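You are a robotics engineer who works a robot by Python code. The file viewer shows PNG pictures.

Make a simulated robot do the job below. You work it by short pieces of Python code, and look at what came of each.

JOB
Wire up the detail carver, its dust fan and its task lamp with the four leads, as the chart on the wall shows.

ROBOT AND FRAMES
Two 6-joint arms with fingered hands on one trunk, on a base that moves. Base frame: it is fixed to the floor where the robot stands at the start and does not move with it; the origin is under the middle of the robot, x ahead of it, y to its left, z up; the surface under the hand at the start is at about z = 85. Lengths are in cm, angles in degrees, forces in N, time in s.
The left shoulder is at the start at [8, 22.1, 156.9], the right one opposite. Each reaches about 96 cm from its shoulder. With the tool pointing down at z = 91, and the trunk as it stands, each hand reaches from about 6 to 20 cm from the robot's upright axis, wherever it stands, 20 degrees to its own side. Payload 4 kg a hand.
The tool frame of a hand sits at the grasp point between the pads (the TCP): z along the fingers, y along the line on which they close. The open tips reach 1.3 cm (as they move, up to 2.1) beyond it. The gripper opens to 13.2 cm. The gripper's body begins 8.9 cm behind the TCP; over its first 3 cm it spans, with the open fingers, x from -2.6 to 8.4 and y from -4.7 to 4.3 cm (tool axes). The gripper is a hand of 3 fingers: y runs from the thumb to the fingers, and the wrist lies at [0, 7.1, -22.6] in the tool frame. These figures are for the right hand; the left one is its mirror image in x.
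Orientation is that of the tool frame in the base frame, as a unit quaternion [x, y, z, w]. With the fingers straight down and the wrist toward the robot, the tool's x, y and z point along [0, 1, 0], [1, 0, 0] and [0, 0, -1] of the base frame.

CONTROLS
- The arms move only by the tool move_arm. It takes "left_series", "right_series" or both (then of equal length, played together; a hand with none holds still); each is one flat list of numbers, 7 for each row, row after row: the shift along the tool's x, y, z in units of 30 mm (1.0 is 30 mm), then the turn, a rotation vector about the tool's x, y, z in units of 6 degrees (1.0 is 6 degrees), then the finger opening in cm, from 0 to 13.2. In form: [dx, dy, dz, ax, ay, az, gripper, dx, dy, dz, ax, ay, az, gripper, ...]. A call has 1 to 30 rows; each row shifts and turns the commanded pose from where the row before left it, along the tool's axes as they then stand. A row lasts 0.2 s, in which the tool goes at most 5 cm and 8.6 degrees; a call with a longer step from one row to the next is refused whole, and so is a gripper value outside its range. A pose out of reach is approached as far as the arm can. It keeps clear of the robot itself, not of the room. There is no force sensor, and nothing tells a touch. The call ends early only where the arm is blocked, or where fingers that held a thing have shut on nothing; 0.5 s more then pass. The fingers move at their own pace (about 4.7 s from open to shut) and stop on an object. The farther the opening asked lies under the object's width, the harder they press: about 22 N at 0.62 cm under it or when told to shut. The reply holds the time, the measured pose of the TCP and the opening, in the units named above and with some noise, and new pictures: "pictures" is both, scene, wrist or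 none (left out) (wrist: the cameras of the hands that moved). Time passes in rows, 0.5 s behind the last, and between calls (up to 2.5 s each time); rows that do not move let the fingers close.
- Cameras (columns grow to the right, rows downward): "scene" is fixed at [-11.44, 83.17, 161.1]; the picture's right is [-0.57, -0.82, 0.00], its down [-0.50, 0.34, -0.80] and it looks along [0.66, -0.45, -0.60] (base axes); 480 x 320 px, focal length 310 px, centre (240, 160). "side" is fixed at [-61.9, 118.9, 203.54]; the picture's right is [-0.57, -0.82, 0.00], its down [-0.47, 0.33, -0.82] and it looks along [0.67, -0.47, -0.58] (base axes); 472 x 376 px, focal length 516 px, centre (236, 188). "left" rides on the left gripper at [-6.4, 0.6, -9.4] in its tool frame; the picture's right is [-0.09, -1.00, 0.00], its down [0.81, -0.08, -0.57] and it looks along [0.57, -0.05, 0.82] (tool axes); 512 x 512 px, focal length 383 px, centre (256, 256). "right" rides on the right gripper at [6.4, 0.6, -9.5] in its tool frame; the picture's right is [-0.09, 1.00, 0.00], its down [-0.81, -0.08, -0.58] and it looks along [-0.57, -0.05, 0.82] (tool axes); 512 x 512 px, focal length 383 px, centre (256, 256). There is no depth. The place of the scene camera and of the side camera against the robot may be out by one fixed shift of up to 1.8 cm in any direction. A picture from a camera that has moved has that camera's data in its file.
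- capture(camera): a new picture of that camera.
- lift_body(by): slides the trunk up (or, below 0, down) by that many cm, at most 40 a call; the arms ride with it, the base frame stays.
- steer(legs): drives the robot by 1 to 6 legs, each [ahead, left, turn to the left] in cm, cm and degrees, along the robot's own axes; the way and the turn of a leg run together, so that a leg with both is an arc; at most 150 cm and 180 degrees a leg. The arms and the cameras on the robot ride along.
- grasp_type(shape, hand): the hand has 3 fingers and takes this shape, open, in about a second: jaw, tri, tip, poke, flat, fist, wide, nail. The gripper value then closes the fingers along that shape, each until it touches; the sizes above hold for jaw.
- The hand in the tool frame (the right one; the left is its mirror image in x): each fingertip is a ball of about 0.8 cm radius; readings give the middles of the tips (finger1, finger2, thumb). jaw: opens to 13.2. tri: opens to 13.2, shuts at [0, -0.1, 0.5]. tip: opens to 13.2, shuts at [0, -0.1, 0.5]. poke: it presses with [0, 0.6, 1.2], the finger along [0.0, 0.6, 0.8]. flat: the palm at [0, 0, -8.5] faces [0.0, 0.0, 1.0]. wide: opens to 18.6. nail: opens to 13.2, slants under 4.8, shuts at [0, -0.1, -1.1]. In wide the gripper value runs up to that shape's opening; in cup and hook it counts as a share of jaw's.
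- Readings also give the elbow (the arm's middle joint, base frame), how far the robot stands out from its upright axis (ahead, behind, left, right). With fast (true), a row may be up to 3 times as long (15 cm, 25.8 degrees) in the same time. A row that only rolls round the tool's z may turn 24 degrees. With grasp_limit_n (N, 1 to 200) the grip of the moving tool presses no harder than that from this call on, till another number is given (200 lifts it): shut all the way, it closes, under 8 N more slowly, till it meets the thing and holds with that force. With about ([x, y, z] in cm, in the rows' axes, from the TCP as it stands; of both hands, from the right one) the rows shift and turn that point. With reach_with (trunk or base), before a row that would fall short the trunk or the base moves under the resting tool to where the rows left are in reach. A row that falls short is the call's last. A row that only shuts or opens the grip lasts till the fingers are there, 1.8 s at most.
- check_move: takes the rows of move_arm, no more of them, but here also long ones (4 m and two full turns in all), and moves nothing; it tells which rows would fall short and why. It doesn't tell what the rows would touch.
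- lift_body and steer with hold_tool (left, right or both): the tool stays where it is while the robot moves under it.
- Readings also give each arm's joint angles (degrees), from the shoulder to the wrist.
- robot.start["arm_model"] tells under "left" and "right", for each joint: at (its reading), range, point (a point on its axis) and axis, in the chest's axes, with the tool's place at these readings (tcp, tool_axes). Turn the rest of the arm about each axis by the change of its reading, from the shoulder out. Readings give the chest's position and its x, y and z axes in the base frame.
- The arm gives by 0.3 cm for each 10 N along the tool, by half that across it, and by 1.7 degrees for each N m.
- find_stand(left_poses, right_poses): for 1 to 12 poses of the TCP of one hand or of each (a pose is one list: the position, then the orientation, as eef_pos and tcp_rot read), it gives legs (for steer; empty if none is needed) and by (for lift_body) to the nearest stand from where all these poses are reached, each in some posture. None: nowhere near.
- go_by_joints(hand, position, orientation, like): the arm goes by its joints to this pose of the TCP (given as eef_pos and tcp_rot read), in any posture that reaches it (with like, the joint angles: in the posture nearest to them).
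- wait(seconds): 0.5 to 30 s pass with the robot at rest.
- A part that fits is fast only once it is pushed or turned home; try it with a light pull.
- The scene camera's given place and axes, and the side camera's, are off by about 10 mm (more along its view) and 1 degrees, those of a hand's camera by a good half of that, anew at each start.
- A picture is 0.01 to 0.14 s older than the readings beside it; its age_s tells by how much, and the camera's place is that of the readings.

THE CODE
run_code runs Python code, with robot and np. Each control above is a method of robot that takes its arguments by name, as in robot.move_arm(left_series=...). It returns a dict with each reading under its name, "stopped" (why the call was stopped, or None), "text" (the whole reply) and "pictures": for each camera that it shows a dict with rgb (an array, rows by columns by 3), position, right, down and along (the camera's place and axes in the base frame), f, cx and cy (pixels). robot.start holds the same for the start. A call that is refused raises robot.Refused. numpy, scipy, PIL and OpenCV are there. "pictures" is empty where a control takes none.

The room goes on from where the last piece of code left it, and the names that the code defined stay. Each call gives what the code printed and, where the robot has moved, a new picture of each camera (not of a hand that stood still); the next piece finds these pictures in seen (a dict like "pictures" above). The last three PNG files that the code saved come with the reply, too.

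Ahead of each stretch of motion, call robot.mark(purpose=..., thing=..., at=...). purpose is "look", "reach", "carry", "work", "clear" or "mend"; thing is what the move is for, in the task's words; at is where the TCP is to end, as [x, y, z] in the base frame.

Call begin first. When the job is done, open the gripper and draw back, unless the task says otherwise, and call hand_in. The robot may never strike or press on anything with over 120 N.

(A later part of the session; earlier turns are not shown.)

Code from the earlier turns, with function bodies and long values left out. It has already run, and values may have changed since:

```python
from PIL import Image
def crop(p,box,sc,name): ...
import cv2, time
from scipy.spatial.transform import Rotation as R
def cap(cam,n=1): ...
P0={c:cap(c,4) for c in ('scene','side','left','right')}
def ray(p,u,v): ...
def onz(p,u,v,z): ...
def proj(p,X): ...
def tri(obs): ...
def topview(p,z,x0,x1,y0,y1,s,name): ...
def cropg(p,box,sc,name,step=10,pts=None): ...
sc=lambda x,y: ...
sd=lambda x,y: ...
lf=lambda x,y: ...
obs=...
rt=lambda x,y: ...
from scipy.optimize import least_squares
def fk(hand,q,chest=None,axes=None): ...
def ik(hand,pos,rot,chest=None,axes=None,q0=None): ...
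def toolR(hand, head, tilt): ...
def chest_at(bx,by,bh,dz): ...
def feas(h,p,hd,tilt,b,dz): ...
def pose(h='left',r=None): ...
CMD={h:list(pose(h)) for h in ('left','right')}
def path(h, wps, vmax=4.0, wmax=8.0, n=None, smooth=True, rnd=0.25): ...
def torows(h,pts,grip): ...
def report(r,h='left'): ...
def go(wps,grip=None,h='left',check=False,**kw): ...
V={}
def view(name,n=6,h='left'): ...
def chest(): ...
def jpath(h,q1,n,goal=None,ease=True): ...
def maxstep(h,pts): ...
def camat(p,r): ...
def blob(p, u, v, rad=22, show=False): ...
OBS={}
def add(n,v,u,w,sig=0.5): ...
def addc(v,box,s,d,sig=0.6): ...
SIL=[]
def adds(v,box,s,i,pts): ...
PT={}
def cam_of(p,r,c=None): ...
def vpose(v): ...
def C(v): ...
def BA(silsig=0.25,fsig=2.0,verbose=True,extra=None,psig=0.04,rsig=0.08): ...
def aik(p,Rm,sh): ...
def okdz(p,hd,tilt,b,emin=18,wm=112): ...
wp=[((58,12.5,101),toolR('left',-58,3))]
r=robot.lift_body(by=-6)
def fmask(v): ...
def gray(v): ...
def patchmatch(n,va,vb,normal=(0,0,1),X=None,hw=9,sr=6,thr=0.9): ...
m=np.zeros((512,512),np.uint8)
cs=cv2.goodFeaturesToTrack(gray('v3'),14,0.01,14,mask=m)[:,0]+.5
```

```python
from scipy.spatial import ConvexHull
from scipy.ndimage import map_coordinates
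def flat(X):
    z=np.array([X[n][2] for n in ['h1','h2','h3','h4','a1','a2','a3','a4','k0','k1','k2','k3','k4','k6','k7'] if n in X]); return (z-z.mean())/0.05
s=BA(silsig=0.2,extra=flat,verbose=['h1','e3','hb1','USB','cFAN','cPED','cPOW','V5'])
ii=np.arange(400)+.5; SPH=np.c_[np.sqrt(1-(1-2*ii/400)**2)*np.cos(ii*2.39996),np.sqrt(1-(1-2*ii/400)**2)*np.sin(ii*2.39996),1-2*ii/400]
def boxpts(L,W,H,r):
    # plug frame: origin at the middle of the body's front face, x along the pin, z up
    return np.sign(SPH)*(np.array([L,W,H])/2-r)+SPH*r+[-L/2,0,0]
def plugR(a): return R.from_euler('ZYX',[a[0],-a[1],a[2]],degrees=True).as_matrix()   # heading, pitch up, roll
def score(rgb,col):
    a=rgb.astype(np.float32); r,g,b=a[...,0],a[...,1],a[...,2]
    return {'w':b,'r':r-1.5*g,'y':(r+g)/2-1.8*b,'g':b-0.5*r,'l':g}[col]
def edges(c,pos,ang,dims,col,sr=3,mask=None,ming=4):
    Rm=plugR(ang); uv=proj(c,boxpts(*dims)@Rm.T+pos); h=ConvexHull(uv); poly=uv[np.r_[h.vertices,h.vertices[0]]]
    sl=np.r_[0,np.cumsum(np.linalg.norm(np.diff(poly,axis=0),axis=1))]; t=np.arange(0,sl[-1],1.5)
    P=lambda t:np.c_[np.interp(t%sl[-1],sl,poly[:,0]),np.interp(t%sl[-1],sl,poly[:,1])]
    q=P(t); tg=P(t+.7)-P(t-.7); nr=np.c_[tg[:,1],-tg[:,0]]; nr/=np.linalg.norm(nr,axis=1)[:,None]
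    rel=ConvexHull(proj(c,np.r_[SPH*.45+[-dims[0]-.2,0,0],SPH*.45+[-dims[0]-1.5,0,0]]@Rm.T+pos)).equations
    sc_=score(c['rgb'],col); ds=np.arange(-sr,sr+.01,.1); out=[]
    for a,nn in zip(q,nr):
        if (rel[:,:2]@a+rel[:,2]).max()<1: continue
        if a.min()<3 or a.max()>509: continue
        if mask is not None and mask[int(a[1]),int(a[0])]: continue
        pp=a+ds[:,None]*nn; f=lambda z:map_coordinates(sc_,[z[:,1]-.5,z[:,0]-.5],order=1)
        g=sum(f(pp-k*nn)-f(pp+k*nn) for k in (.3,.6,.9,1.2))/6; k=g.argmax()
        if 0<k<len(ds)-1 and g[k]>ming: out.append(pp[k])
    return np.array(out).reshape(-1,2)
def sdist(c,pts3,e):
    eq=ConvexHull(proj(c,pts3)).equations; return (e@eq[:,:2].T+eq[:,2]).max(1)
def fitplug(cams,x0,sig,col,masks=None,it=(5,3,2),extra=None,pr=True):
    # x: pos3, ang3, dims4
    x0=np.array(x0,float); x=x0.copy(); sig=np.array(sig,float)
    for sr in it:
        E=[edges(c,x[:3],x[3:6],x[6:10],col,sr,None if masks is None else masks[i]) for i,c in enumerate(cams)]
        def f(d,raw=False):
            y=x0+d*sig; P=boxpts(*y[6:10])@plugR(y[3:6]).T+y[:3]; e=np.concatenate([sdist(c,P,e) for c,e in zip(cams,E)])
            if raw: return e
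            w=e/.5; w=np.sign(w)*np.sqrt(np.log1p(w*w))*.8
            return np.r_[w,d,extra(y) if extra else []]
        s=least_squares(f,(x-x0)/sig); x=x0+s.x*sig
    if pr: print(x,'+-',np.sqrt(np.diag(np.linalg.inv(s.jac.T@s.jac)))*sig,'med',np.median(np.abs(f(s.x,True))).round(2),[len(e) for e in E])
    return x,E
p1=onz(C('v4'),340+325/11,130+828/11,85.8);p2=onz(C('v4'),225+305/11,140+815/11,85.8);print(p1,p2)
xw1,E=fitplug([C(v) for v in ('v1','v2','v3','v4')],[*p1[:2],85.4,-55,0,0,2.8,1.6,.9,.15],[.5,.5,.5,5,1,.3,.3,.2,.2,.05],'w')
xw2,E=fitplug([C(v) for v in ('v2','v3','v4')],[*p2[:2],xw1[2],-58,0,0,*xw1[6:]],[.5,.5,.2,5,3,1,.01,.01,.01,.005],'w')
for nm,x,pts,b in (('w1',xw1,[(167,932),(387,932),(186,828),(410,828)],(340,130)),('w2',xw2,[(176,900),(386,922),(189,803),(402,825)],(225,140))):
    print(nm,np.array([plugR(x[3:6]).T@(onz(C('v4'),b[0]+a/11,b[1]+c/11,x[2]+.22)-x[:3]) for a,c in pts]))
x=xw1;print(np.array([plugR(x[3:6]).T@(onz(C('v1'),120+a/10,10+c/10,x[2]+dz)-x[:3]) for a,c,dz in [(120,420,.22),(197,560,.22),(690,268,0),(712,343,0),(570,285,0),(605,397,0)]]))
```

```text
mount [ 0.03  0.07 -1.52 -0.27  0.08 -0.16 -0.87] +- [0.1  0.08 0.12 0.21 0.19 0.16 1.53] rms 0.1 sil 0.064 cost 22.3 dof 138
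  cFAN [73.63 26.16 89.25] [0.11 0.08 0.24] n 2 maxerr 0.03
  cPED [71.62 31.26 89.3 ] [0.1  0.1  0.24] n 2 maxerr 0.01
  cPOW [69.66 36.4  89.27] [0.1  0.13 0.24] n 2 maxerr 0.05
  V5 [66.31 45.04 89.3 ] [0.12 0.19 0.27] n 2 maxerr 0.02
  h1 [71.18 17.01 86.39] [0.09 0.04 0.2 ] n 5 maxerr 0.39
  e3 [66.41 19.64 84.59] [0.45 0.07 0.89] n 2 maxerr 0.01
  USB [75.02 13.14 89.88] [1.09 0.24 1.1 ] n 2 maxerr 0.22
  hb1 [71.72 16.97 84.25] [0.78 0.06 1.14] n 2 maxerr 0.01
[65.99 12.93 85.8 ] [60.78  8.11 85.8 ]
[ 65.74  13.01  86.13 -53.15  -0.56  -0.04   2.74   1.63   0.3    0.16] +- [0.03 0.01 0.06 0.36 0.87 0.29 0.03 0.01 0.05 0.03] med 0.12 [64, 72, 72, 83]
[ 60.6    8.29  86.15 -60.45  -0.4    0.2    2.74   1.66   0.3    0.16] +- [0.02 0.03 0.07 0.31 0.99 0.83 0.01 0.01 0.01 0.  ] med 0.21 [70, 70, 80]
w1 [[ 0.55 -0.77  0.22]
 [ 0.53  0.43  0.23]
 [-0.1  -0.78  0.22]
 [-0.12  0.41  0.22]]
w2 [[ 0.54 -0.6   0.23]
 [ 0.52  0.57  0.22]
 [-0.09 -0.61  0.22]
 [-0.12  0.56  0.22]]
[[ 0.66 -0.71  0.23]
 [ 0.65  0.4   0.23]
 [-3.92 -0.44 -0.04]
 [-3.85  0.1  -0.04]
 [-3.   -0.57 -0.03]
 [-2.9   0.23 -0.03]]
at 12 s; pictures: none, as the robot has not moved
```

```python
def score(rgb,col):
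    a=rgb.astype(np.float32); r,g,b=a[...,0],a[...,1],a[...,2]
    return {'w':b-0.35*r,'r':r-1.4*g,'y':(r+g)/2-1.9*b,'g':b-0.42*r,'l':g}[col]
def edges(c,pos,ang,dims,col,sr=3,mask=None,ming=2.5):
    Rm=plugR(ang); uv=proj(c,boxpts(*dims)@Rm.T+pos); h=ConvexHull(uv); poly=uv[np.r_[h.vertices,h.vertices[0]]]
    sl=np.r_[0,np.cumsum(np.linalg.norm(np.diff(poly,axis=0),axis=1))]; t=np.arange(0,sl[-1],1.5)
    P=lambda t:np.c_[np.interp(t%sl[-1],sl,poly[:,0]),np.interp(t%sl[-1],sl,poly[:,1])]
    q=P(t); tg=P(t+.7)-P(t-.7); nr=np.c_[tg[:,1],-tg[:,0]]; nr/=np.linalg.norm(nr,axis=1)[:,None]
    rel=ConvexHull(proj(c,np.r_[SPH*.45+[-dims[0]-.2,0,0],SPH*.45+[-dims[0]-1.5,0,0]]@Rm.T+pos)).equations
    sc_=score(c['rgb'],col); ds=np.arange(-sr,sr+.01,.1); out=[]
    for a,nn in zip(q,nr):
        if (rel[:,:2]@a+rel[:,2]).max()<1: continue
        if a.min()<3 or a.max()>509: continue
        if mask is not None and mask[int(a[1]),int(a[0])]: continue
        pp=a+ds[:,None]*nn; tt=np.array([-nn[1],nn[0]])
        f=lambda z:np.mean([map_coordinates(sc_,[z[:,1]-.5+j*tt[1],z[:,0]-.5+j*tt[0]],order=1) for j in (-.7,0,.7)],0)
        g=sum(f(pp-k*nn)-f(pp+k*nn) for k in (.3,.6,.9,1.2))/6
        ks=[k for k in range(1,len(ds)-1) if g[k]>=g[max(0,k-8):k+9].max() and g[k]>max(ming,.25*g.max())]
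        if ks: out.append(pp[ks[-1]])
    return np.array(out).reshape(-1,2)
def showfit(c,x,E,name,sc=8,half=45,more=None):
    uv=proj(c,boxpts(*x[6:10])@plugR(x[3:6]).T+x[:3]); m=uv.mean(0).astype(int); box=(m[0]-half,m[1]-half,m[0]+half,m[1]+half)
    cropg(c,box,sc,name,10,pts=more); im=np.array(Image.open(name))
    cv2.polylines(im,[((uv[ConvexHull(uv).vertices]-box[:2])*sc).astype(np.int32)],True,(0,0,255),1)
    for e in E: cv2.circle(im,tuple(((e-box[:2])*sc).astype(int)),2,(255,0,255),-1)
    Image.fromarray(im).save(name)
xw1,E=fitplug([C(v) for v in ('v1','v2','v3','v4')],[65.74,13.01,85.8,-53,0,0,2.75,1.63,1.0,.15],[.5,.5,.5,5,1,.3,.3,.2,.2,.05],'w',it=(3,2,2))
showfit(C('v1'),xw1,E[0],'a.png');showfit(C('v4'),xw1,E[3],'b.png')
xw2,E=fitplug([C(v) for v in ('v2','v3','v4')],[60.6,8.29,xw1[2],-60,0,0,*xw1[6:]],[.5,.5,.2,5,3,1,.01,.01,.01,.005],'w',it=(3,2,2))
showfit(C('v4'),xw2,E[2],'c.png')
for nm,x,pts,b in (('w1',xw1,[(167,932),(387,932),(186,828),(410,828)],(340,130)),('w2',xw2,[(176,900),(386,922),(189,803),(402,825)],(225,140))):
    print(nm,np.array([plugR(x[3:6]).T@(onz(C('v4'),b[0]+a/11,b[1]+c/11,x[2]+.22)-x[:3]) for a,c in pts]))
x=xw1;print(np.array([plugR(x[3:6]).T@(onz(C('v1'),120+a/10,10+c/10,x[2]+dz)-x[:3]) for a,c,dz in [(120,420,.22),(197,560,.22),(690,268,0),(712,343,0),(570,285,0),(605,397,0)]]))
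for uv,hd in (((97,138),-66),((191,143),-72)):
    p=onz(C('v3'),*uv,86.4); x,E=fitplug([C(v) for v in ('v2','v3','v4')],[*p[:2],85.85,hd,0,0,2.8,1.25,1.2,.15],[.5,.5,.3,8,1,.3,.3,.2,.2,.05],'r',masks=[fmask(v) for v in ('v2','v3','v4')])
    if hd==-66: xr2=x
    else: xr1=x
```

```text
[ 65.74  12.99  85.69 -53.09  -0.19   0.03   2.77   1.68   1.18   0.19] +- [0.03 0.01 0.05 0.33 0.81 0.29 0.03 0.02 0.03 0.03] med 0.1 [72, 78, 78, 93]
[ 60.64   8.25  85.63 -60.58   0.52  -0.06   2.78   1.68   1.18   0.19] +- [0.02 0.03 0.06 0.3  2.22 0.65 0.01 0.01 0.01 0.  ] med 0.21 [76, 75, 89]
w1 [[ 0.82 -0.62  0.22]
 [ 0.8   0.6   0.22]
 [ 0.15 -0.63  0.22]
 [ 0.13  0.59  0.22]]
w2 [[ 0.83 -0.59  0.21]
 [ 0.8   0.6   0.21]
 [ 0.18 -0.6   0.22]
 [ 0.15  0.6   0.22]]
[[ 0.86 -0.54  0.22]
 [ 0.85  0.58  0.22]
 [-3.79 -0.26 -0.01]
 [-3.72  0.28 -0.01]
 [-2.87 -0.4  -0.01]
 [-2.76  0.42 -0.01]]
[ 50.48   3.11  85.02 -66.08   0.22   0.02   2.78   1.29   1.27   0.19] +- [0.01 0.04 0.07 0.43 0.91 0.3  0.03 0.02 0.04 0.04] med 0.11 [74, 73, 60]
[ 55.89   6.98  85.24 -68.94   0.25   0.01   2.79   1.27   1.23   0.19] +- [0.02 0.09 0.21 0.33 0.98 0.29 0.06 0.02 0.13 0.03] med 0.25 [72, 71, 48]
at 12 s; pictures: a.png, b.png, c.png
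```

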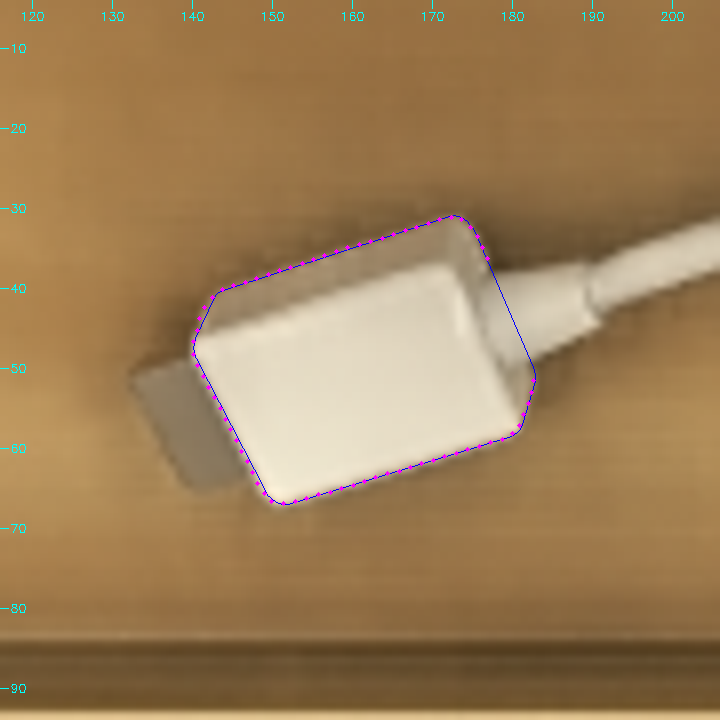

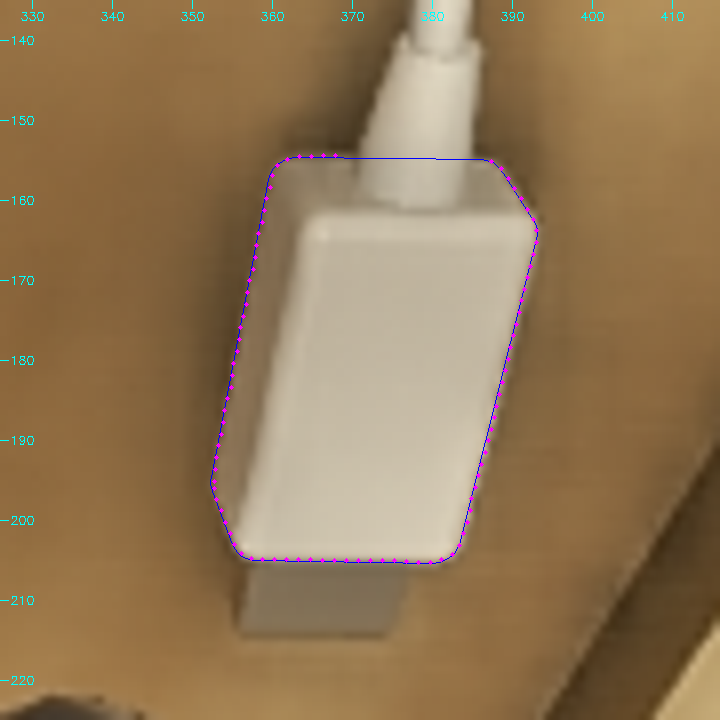

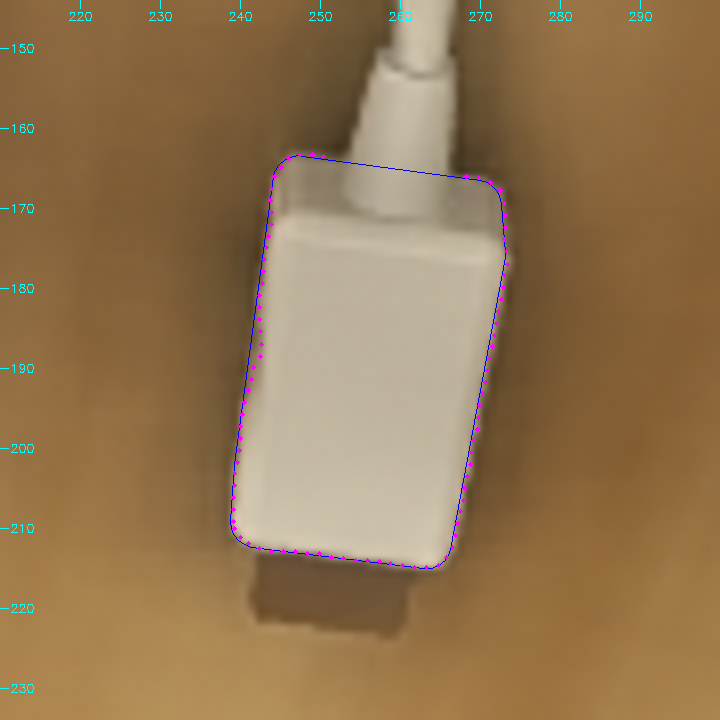

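```python
ct=cam_of(np.zeros(3),np.eye(3))
def onplane(c,u,v,p,n):
    o,d=ray(c,u,v); n=np.array(n,float); return o+d*((np.array(p)-o)@n)/(d@n)
for xx in (0.85,0.95,1.05):
    print(xx,onplane(ct,50+140/3.2,130+165/3.2,[-1.2-xx,0,0],[1,0,0]),onplane(ct,50+177/3.2,130+403/3.2,[1.2-xx,0,0],[1,0,0]),onplane(ct,50+35/3.2,130+180/3.2,[-1.15-xx,0,0],[1,0,0]),onplane(ct,50+243/3.2,130+175/3.2,[-1.15-xx,0,0],[1,0,0]))
print('nail',onplane(ct,50+472/3.2,130+162/3.2,[-1.4,0,0],[1,0,0]))
print('thumb',onplane(ct,394,286,[0,0,0],[1,0,0]),onplane(ct,512,340,[0,0,0],[1,0,0]))
print(plugR(xw2[3:6]).T@(xr1[:3]-xw2[:3]))
```

```text
0.85 [-2.05  4.26 -2.  ] [ 0.35  4.33 -1.87] [-2.    4.95 -2.31] [-2.    3.49 -1.91]
0.95 [-2.15  4.18 -2.2 ] [ 0.25  4.27 -2.  ] [-2.1   4.85 -2.5 ] [-2.1   3.43 -2.12]
1.05 [-2.25  4.1  -2.4 ] [ 0.15  4.22 -2.13] [-2.2   4.76 -2.7 ] [-2.2   3.36 -2.32]
nail [-1.4   1.91  0.  ]
thumb [ 0.   -3.9  -2.69] [ 0.   -6.33 -4.46]
[-1.23 -4.76 -0.39]
at 12 s; pictures: none, as the robot has not moved
```

```python
def grasp_pose(x,phi,tilt,back,tipz,tab=85.05,clear=0.05):
    # back: TCP's distance behind the body's front face; phi: hand yaw against the plug (finger side set back)
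    f=plugR([x[3],0,0])[:,0]; Rm=toolR('left',x[3]-phi,tilt)
    mid=np.r_[x[:2],0]-f*back; mid[2]=tab+0.8+clear+1.2*np.sin(np.radians(tilt))
    return mid-Rm[:,2]*tipz,Rm
G=grasp_pose(xw2,6.5,1.0,2.03,1.0); print(G)
for y in ((1.2,1.5),(-1.2,1.5),(0,-1.65)): print(plugR(xw2[3:6]).T@(G[0]+G[1]@np.array([*y,.9])-xw2[:3]))
robot.mark(purpose='reach',thing='white lead, first plug',at=G[0].tolist())
r=robot.grasp_type(shape='jaw',hand='left'); report(r)
CMD['left']=list(pose())
r=go([(G[0]+[0,0,2.0],G[1])],grip=2.6,n=16); view('v5'); print(r['left_fingertips'])
```

```text
(array([59.64, 10.03, 86.92]), array([[ 0.39, -0.92,  0.01],
       [-0.92, -0.39, -0.02],
       [ 0.02, -0.  , -1.  ]]))
[-1.01 -1.63  0.41]
[-3.39 -1.35  0.39]
[-1.84  1.64  0.4 ]
t 13.0 stop None pos [57.62 12.69 95.2 ] err [-0.38  0.19  0.2 ] rot err [ 0.06 -0.05  0.1 ] grip 12.98 q [-30.8, -2.9, 0.0, 107.0, -34.0, -82.2, -118.1] chest [12.22, 5.96, 150.94]
t 17.4 stop None pos [59.51 10.   88.95] err [-0.13 -0.03  0.03] rot err [-0.26  0.07  0.33] grip 2.62 q [-32.1, 1.0, 0.0, 92.3, -33.4, -70.3, -119.6] chest [12.23, 5.96, 150.94]
[[-1.17, 2.18, 0.53], [1.14, 2.12, 0.51], [-0.03, -2.17, 0.36]]
at 17 s; pictures: scene, left, side
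```

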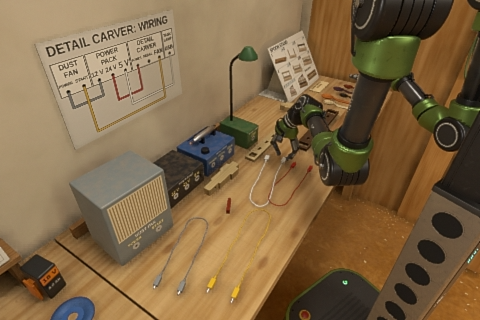

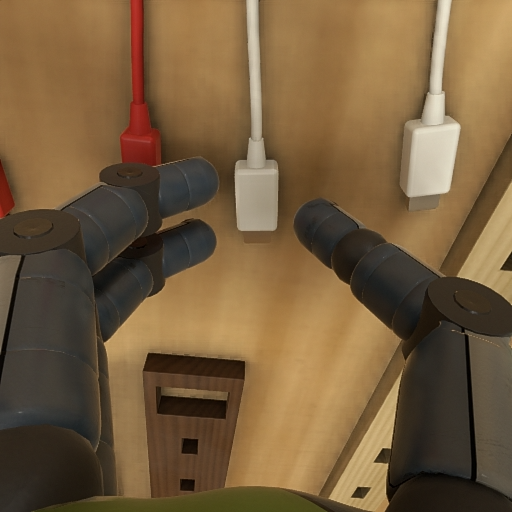

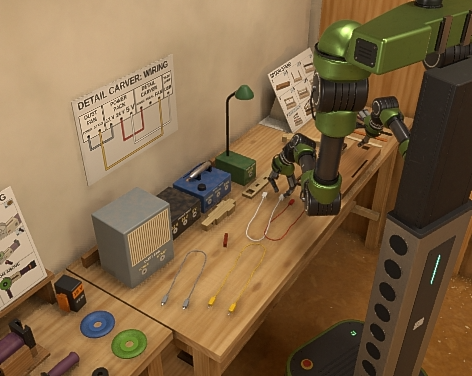

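```python
def autosil(v,angs=((-80,80),(-80,80),(130,290)),addit=True):
    c=cam_of(np.zeros(3),np.eye(3)); g=V[v]['rgb'][...,0].astype(np.float32); out=[]
    for i,t in enumerate(V[v]['tips']):
        m=proj(c,t); eq=ConvexHull(proj(c,t+SPH*.8)).equations
        for a in np.radians(np.linspace(*angs[i],7)):
            nn=np.array([np.cos(a),np.sin(a)]); rs=np.arange(10,45,.1); pp=m+rs[:,None]*nn
            r0=rs[np.argmin(np.abs((pp@eq[:,:2].T+eq[:,2]).max(1)))]; pp=m+(r0+np.arange(-5,5,.1))[:,None]*nn
            f=lambda z:map_coordinates(g,[z[:,1]-.5,z[:,0]-.5],order=1)
            k=(f(pp+.8*nn)-f(pp-.8*nn)+f(pp+.4*nn)-f(pp-.4*nn)).argmax(); out.append(pp[k])
            if addit: SIL.append((v,i,*pp[k]))
            print(round((k-50)/10,1),end=' ')
        print()
    return out
o=autosil('v5')
cropg(V['v5'],(130,110,380,290),4.4,'a.png',20,pts=o+list(proj(cam_of(np.zeros(3),np.eye(3)),V['v5']['tips'])))
print(proj(C('v5'),xw2[:3]),proj(C('v5'),xw1[:3]))
fitplug([C('v5')],[*xw2[:4],0,0,*xw1[6:]],[.5,.5,.5,5,.3,.3,.01,.01,.01,.005],'w')
fitplug([C('v5')],[*xw1[:4],0,0,*xw1[6:]],[.5,.5,.5,5,.3,.3,.01,.01,.01,.005],'w')
fitplug([C(v) for v in ('v3','v4','v5')],[*xw2[:4],0,0,*xw1[6:]],[.5,.5,.5,5,.3,.3,.1,.1,.1,.05],'w')
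fitplug([C(v) for v in ('v1','v3','v4','v5')],[*xw1[:4],0,0,*xw1[6:]],[.5,.5,.5,5,.3,.3,.1,.1,.1,.05],'w');
```

```text
-3.8 -1.5 0.6 1.6 2.8 2.5 3.3 
-1.0 -0.9 0.1 1.0 1.3 1.2 2.2 
2.4 1.2 1.0 0.6 0.8 1.7 1.1 
[259.07 225.27] [426.07 190.68]
[ 60.55   8.25  85.7  -60.51  -0.02   0.02   2.77   1.69   1.18   0.19] +- [0.02 0.03 0.06 0.2  0.3  0.28 0.01 0.01 0.01 0.  ] med 0.1 [128]
[ 65.66  12.95  85.64 -52.95   0.     0.02   2.77   1.69   1.18   0.19] +- [0.03 0.01 0.05 0.22 0.29 0.29 0.01 0.01 0.01 0.  ] med 0.1 [144]
[ 60.26   8.78  86.66 -60.51  -0.03  -0.     2.58   1.58   1.16   0.21] +- [0.02 0.04 0.07 0.19 0.3  0.27 0.04 0.01 0.07 0.02] med 0.2 [59, 85, 127]
[ 66.08  12.83  85.   -53.04   0.06   0.03   2.87   1.74   1.26   0.19] +- [0.03 0.01 0.05 0.22 0.29 0.28 0.02 0.02 0.03 0.03] med 0.3 [74, 78, 94, 144]
at 17 s; pictures: a.png
```

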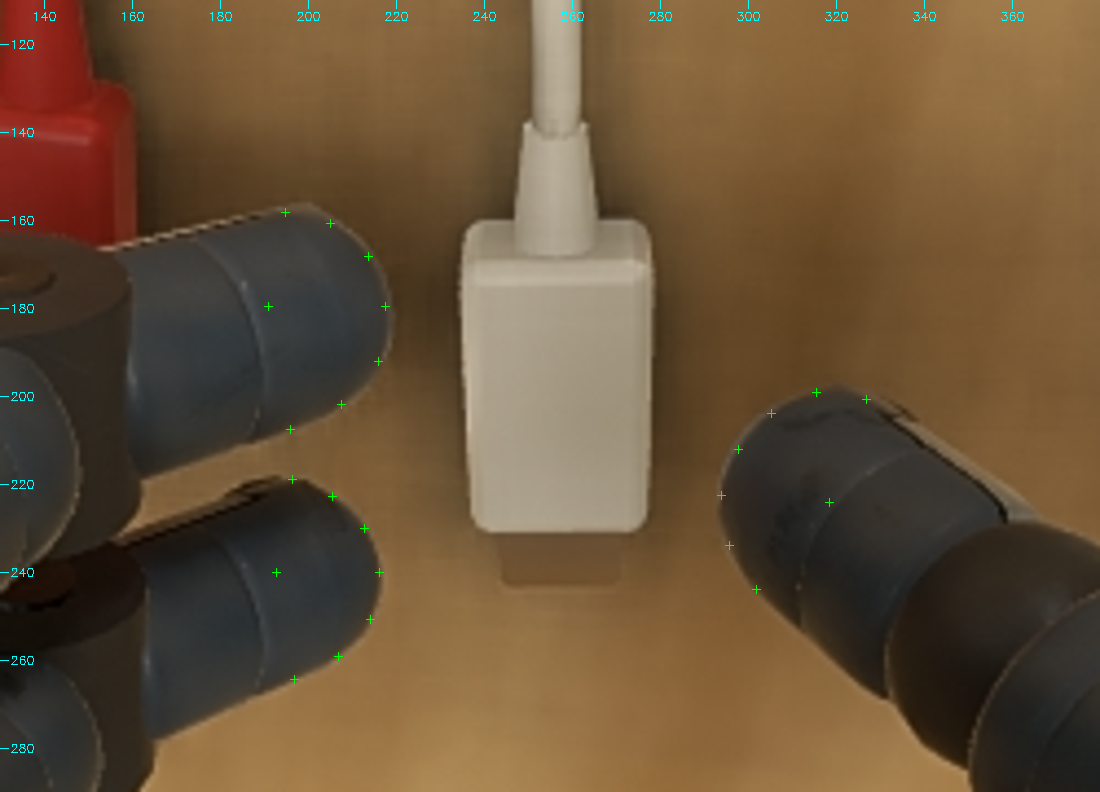

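```python
DW=[2.78,1.69,1.19,.19]
def corr(T):
    # command that makes the measured pose come to T
    p,r=pose(); return T[0]+CMD['left'][0]-p, CMD['left'][1]@r.T@T[1]
def tcam(v):
    c=cam_of(np.zeros(3),np.diag([1.,-1,-1])); c['rgb']=V[v]['rgb']; return c    # hand frame: x to the pin, z up the hand
FL=np.diag([1.,-1,-1])
def tipmask(v,rad=0.92):
    c=cam_of(np.zeros(3),np.eye(3)); m=np.zeros((512,512),np.uint8)
    for t in V[v]['tips']:
        sg=np.sign(t[1]); k=t+[0,1.3*sg,-1.9]; j=t+[0,2.7*sg,-4.3]; b=np.array([t[0],3.5*sg,-8.5])
        for a,e,ra,re in ((t,k,rad,1.15),(k,j,1.2,1.4),(j,b,1.4,1.4)):
            uv=proj(c,np.r_[a+SPH*ra,e+SPH*re]); cv2.fillPoly(m,[np.clip(uv[ConvexHull(uv).vertices],-3000,3000).astype(np.int32)],1)
    m[485:]=1
    return m>0
fmask=tipmask
def tohand(x,v):
    p,r=V[v]['tcp']; H=r@FL; a=R.from_matrix(H.T@plugR(x[3:6])).as_euler('ZYX',degrees=True)
    return np.r_[H.T@(x[:3]-p),a[0],-a[1],a[2],x[6:]]
def tobase(x,T):
    p,r=T; H=r@FL; a=R.from_matrix(H@plugR(x[3:6])).as_euler('ZYX',degrees=True)
    return np.r_[H@x[:3]+p,a[0],-a[1],a[2],x[6:]]
xw2=np.array([60.55,8.25,85.67,-60.5,0,0,*DW])
G=grasp_pose(xw2,6.5,1.0,2.08,0.52,tab=85.07,clear=0.02); print(G[0])
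r=go([corr(G)],n=3); view('v6')
r=go([CMD['left']],grip=0,n=1); view('v7'); print(r['left_fingertips'])
x6,E=fitplug([tcam('v6')],tohand(xw2,'v6'),[.5,.5,.5,5,.5,.5,.01,.01,.01,.005],'w',masks=[tipmask('v6')]); print(tohand(xw2,'v6'))
cropg(V['v7'],(150,130,370,330),4.4,'a.png',20)
```

```text
[59.52 10.07 86.43]
t 18.5 stop None pos [59.57  9.98 86.53] err [-0.08 -0.12  0.13] rot err [-0.25  0.11 -0.08] grip 2.62 q [-32.0, 1.3, 0.0, 87.8, -34.1, -66.6, -117.7] chest [12.23, 5.96, 150.94]
t 19.9 stop None pos [59.57  9.99 86.54] err [-0.08 -0.11  0.14] rot err [-0.25  0.11 -0.08] grip 1.06 q [-32.0, 1.3, 0.0, 87.8, -34.0, -66.6, -117.8] chest [12.23, 5.96, 150.94]
[[-1.27, 1.26, 0.47], [1.18, 1.45, 0.62], [-0.02, -1.19, 0.29]]
[ 2.06  0.25 -0.91  6.74 -1.09  0.17  2.78  1.69  1.19  0.19] +- [0.03 0.01 0.05 0.17 0.48 0.38 0.01 0.01 0.01 0.  ] med 0.1 [144]
[ 1.96  0.24 -0.89  6.91 -0.97  0.15  2.78  1.69  1.19  0.19]
at 20 s; pictures: scene, left, side, a.png
```

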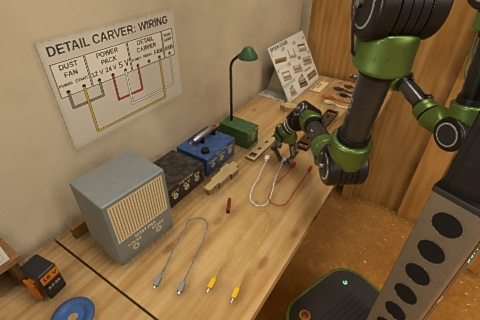

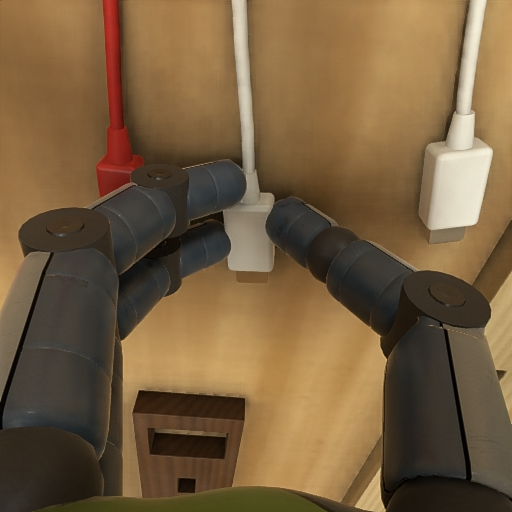

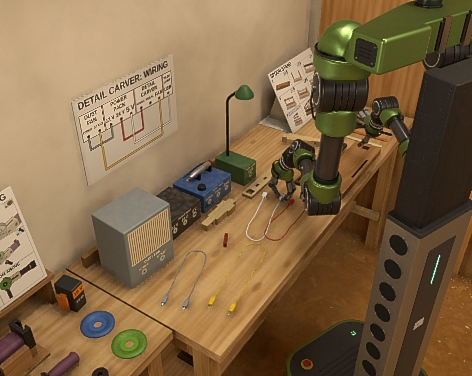

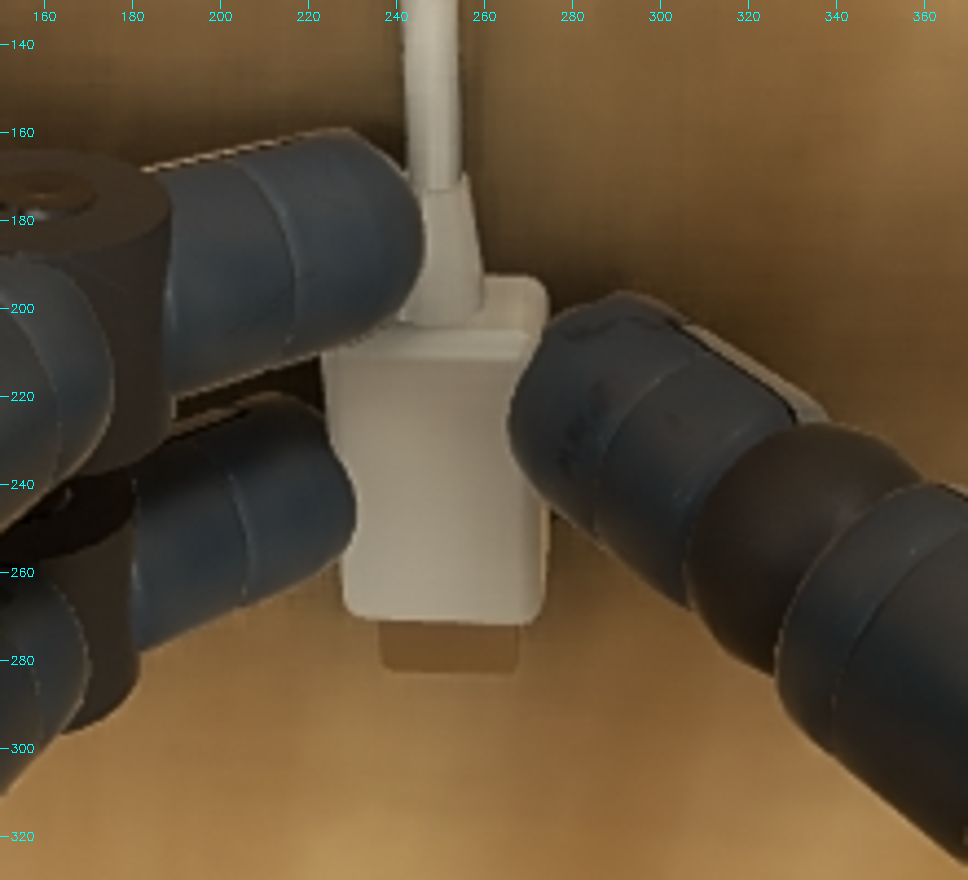

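```python
x7,E=fitplug([tcam('v7')],[2.06,0,-.9,7,-1,0,*DW],[.5,.5,.2,5,5,15,.01,.01,.01,.005],'w',masks=[tipmask('v7')])
showfit(tcam('v7'),x7,E[0],'a.png',8,60,more=proj(tcam('v7'),V['v7']['tips']@FL))
showfit(tcam('v6'),x6,[],'b.png',8,60,more=proj(tcam('v6'),V['v6']['tips']@FL))
print((V['v7']['tips']@FL-x7[:3])@plugR(x7[3:6]))
fitplug([C('v6')],[*xw1[:4],0,0,*DW],[.5,.5,.5,5,.3,.3,.01,.01,.01,.005],'w');
```

```text
[ 2.22  0.09 -0.85  7.5  -0.79  6.09  2.78  1.69  1.19  0.19] +- [0.06 0.01 0.06 0.3  2.3  0.95 0.01 0.01 0.01 0.  ] med 0.1 [64]
[[-3.64 -0.85  0.42]
 [-1.24 -1.37  0.36]
 [-2.09  1.43  0.38]]
[ 65.73  12.87  85.64 -53.16   0.     0.1    2.78   1.69   1.19   0.19] +- [0.03 0.01 0.04 0.21 0.28 0.28 0.01 0.01 0.01 0.  ] med 0.1 [166]
at 20 s; pictures: a.png, b.png
```

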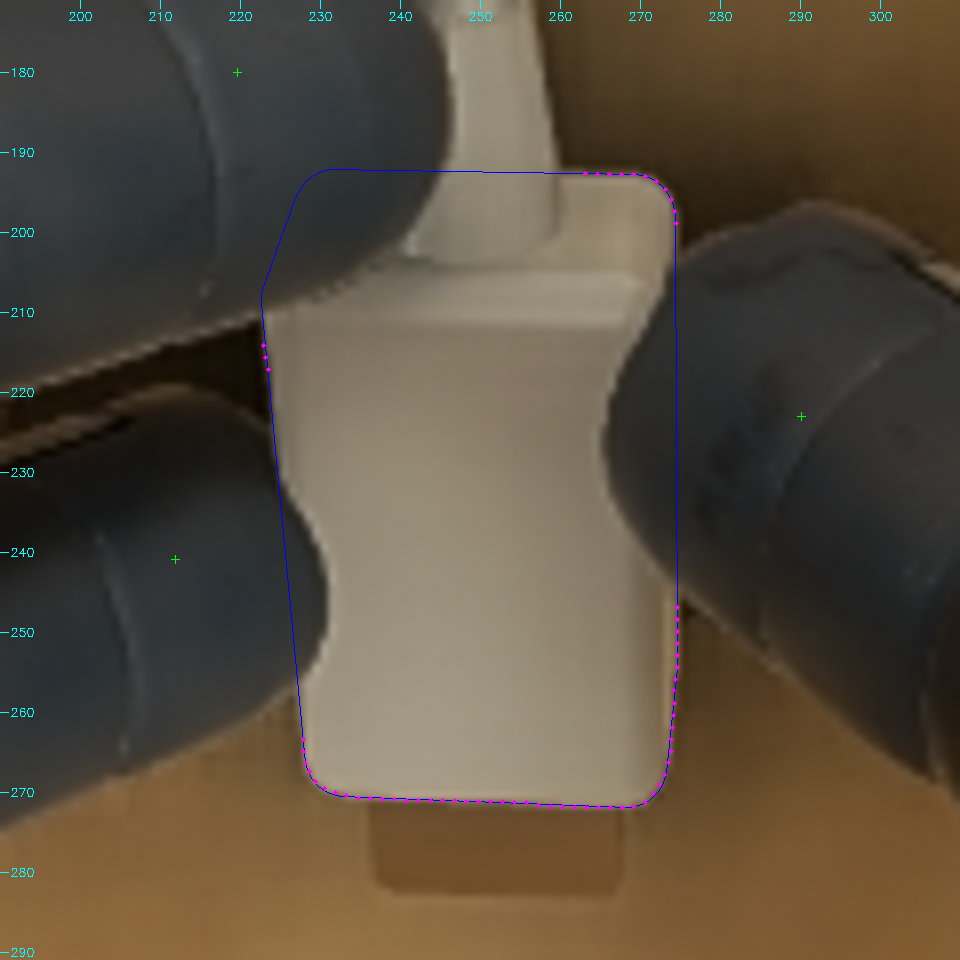

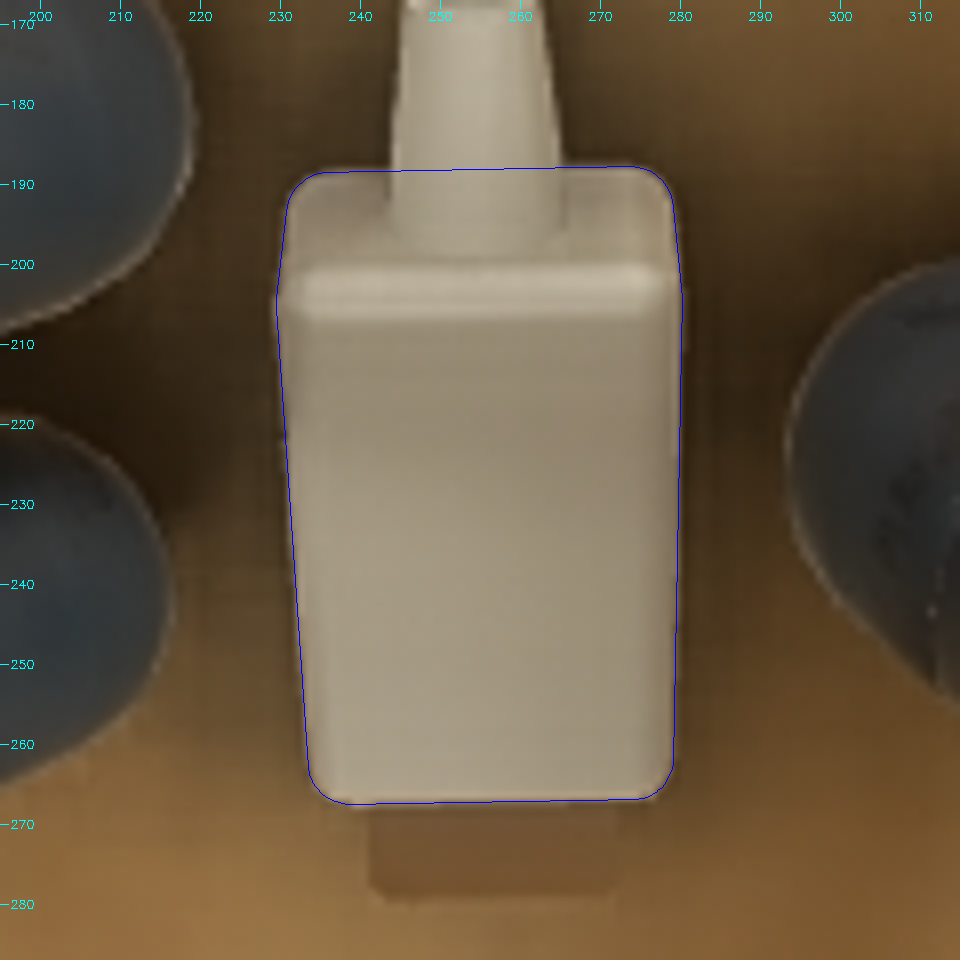

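```python
def head(a,b):
    d=b-a; return (np.degrees(np.arctan2(d[1],d[0]))+90+90)%180-90
for z in (85.1,85.3):
    a,b=onz(C('v3'),370+190/4.5,70+845/4.5,z),onz(C('v3'),370+425/4.5,70+537/4.5,z); print(a,b,head(a,b))
    a,b=onz(C('v1'),50+145/3.2,130+64/3.2,z),onz(C('v1'),50+395/3.2,130+74/3.2,z); print(a,b,head(a,b))
    nn=plugR([head(a,b),0,0])[:,0]
    print([onplane(C(v),*OBS['USB'][v][:2],a,nn) for v in ('v1','v3')])
    a,b=onz(C('v1'),150+350/4,70+420/4,z),onz(C('v1'),150+1010/4,70+423/4,z); print('carver',a,b,head(a,b)); nn=plugR([head(a,b),0,0])[:,0]; print((PT['cPED']-a)@nn)
def hand_for(xh,pos,ang):
    H=plugR(ang)@plugR(xh[3:6]).T; return np.array(pos,float)-H@xh[:3],H@FL
wp=[hand_for(x7,(61.3,6.8,89),(-58,0,5)),hand_for(x7,(66,2.5,90),(-30,0,3)),hand_for(x7,(70.3,5.5,90),(0,0,1)),hand_for(x7,(71.3,11.7,89.5),(17,0,0))]
go(wp,check=True,vmax=2.5)
go([hand_for(x7,(75.8,13,89.3),(17,0,0))],check=True)
```

```text
[77.27  9.87 85.1 ] [74.94 16.73 85.1 ] 18.792862635211634
[77.41  9.35 85.1 ] [74.92 16.72 85.1 ] 18.692726226899254
[array([76.19, 12.97, 88.68]), array([76.23, 12.86, 88.67])]
carver [75.26 23.55 85.1 ] [69.03 39.5  85.1 ] 21.320987396473583
-0.5849435209628059
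[77.09  9.93 85.3 ] [74.78 16.74 85.3 ] 18.792862635211577
[77.23  9.4  85.3 ] [74.75 16.72 85.3 ] 18.692726226899197
[array([76.01, 13.  , 88.86]), array([76.04, 12.9 , 88.85])]
carver [75.09 23.51 85.3 ] [68.9  39.35 85.3 ] 21.320987396473583
-0.40989127871576403
13 every row is in reach
left fingertips at the last pose, as now bent (base frame): [[68.2, 9.8, 89.9], [70.6, 9.9, 89.9], [68.9, 12.4, 89.9]]
11 every row is in reach
left fingertips at the last pose, as now bent (base frame): [[72.7, 11.1, 89.7], [75.1, 11.2, 89.7], [73.4, 13.7, 89.7]]
at 20 s; pictures: scene, side
```

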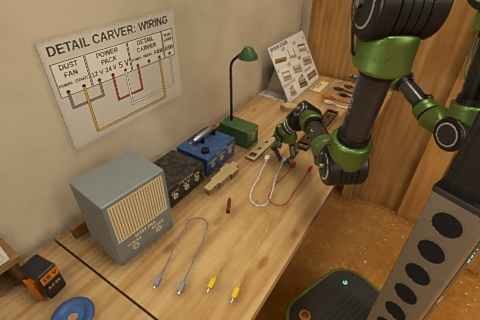

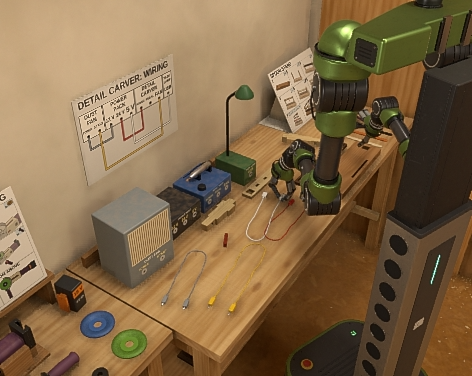

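```python
F0={c:cap(c,8) for c in ('scene','side')}
known={'cFAN':PT['cFAN'],'cPED':PT['cPED'],'cPOW':PT['cPOW'],'5V':PT['V5'],'24V':onz(C('v0'),*OBS['V24']['v0'][:2],89.3),'12V':onz(C('v0'),*OBS['V12']['v0'][:2],89.3),'USB':np.array([75.6,13.0,89.3])}
print(known)
def mid(x): return x[:3]-plugR(x[3:6])[:,0]*1.4
extra_pts=[(mid(xw1),(245+285/13,150+95/13),(240+321/13,185+122/13)),(mid(xw2),(245+502/13,150+124/13),(240+545/13,185+152/13)),
 (onz(C('v3'),*proj(C('v3'),mid(xr1)),85.68),(245+629/13,150+196/13),(240+672/13,185+219/13)),(onz(C('v3'),*proj(C('v3'),mid(xr2)),85.68),(245+846/13,150+243/13),(240+886/13,185+266/13))]
FC={}
for j,cn in enumerate(('scene','side')):
    X=np.array([known[k] for k in known]+[e[0] for e in extra_pts]); U=np.array([obs[k][j][1:] for k in known]+[e[1+j] for e in extra_pts])
    def mk(d):
        Rm=R.from_rotvec(np.radians(d[3:])).as_matrix(); c=dict(P0[cn]); c['position']=c['position']+d[:3]
        for k in ('right','down','along'): c[k]=Rm@c[k]
        return c
    s=least_squares(lambda d:np.r_[(proj(mk(d),X)-U).ravel()/.3,d[:3]/1.8,d[3:]/1.],np.zeros(6)); FC[cn]=mk(s.x); print(cn,s.x,np.abs(proj(FC[cn],X)-U).max())
print('post',onz(FC['scene'],231.3,120.5,93),onz(FC['side'],227.5,156,93))
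cropg(F0['scene'],(210,35,290,150),8,'a.png');cropg(F0['side'],(205,75,285,190),8,'b.png')
```

```text
{'cFAN': array([73.63, 26.16, 89.25]), 'cPED': array([71.62, 31.26, 89.3 ]), 'cPOW': array([69.66, 36.4 , 89.27]), '5V': array([66.31, 45.04, 89.3 ]), '24V': array([64.34, 50.13, 89.3 ]), '12V': array([62.36, 55.24, 89.3 ]), 'USB': array([75.6, 13. , 89.3])}
scene [ 0.7  -2.44  0.01  0.17  0.08 -0.83] 0.5873933568583141
side [-0.06 -1.76  0.28  0.08 -0.27 -0.34] 0.5083359482122773
post [87.54 16.01 93.  ] [87.27 16.11 93.  ]
at 20 s; pictures: a.png, b.png
```

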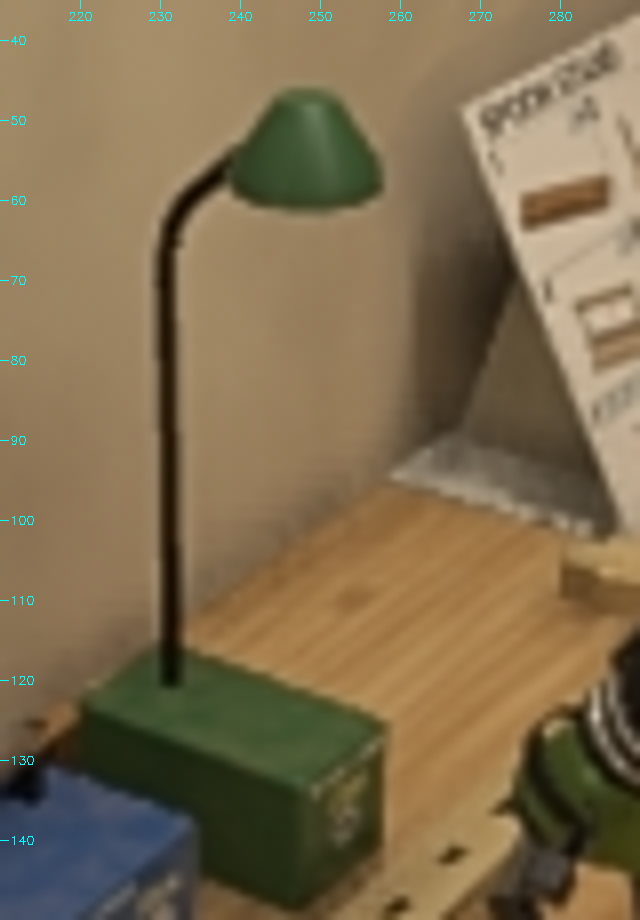

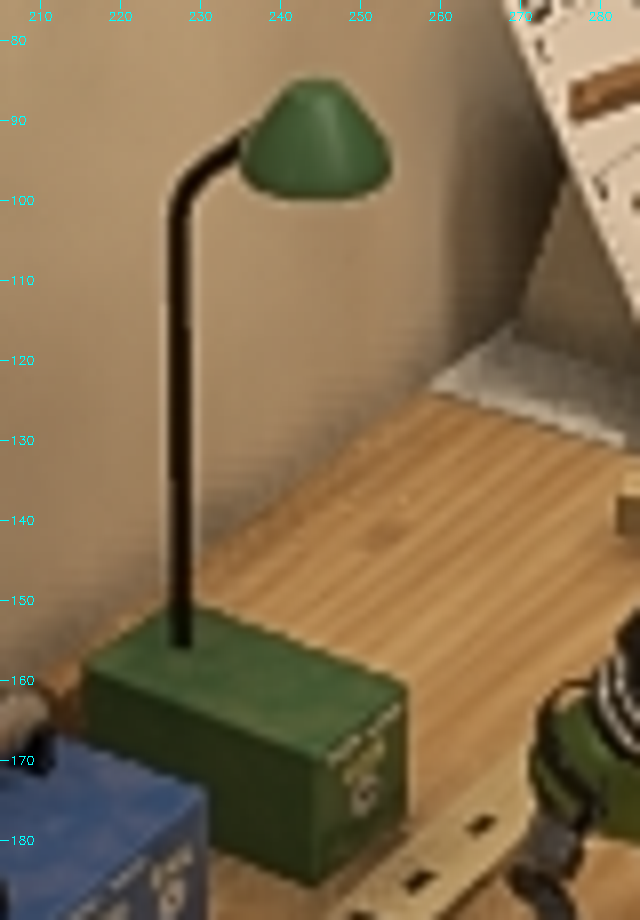

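```python
ln=plugR([18.7,0,0])[:,1]
rim=[onplane(FC['scene'],248.3,58.2,[75.6,13,89],ln),onplane(FC['side'],244.5,96,[75.6,13,89],ln)]; print(rim)
T=hand_for(x7,(75.8,13,89.3),(18.7,0,0)); w=T[0]+T[1]@[0,7.06,-22.56]; print(w,np.linalg.norm(w-rim[0]))
if np.linalg.norm(w-rim[0])>11:
    SK=np.array([75.6,13.0,89.3]); nn=plugR([18.7,0,0])[:,0]
    wp[-1]=hand_for(x7,SK-nn*3.8,(18.7,0,0))
    robot.mark(purpose='carry',thing='white lead to the task lamp USB socket',at=T[0].tolist())
    r=go(wp,vmax=2.5); view('v8')
    x8,E=fitplug([tcam('v8')],x7,[.5,.5,.3,5,5,15,.01,.01,.01,.005],'w',masks=[tipmask('v8')])
    showfit(tcam('v8'),x8,E[0],'a.png',5,100)
```

```text
[array([ 78.55,  14.  , 122.41]), array([ 78.63,  14.02, 122.36])]
[ 73.9    7.83 113.25] 11.972541517367361
t 23.0 stop None pos [69.96 11.1  90.23] err [ 0.16 -0.23  0.14] rot err [ 0.02  0.08 -0.1 ] grip 1.03 q [-23.6, 27.8, 0.0, 58.2, -29.2, -104.0, -57.5] chest [12.14, 5.95, 150.95]
[ 2.24  0.06 -0.85  7.14  1.05  7.31  2.78  1.69  1.19  0.19] +- [0.05 0.01 0.06 0.29 2.29 0.9  0.01 0.01 0.01 0.  ] med 0.1 [66]
at 23 s; pictures: scene, left, side, a.png
```

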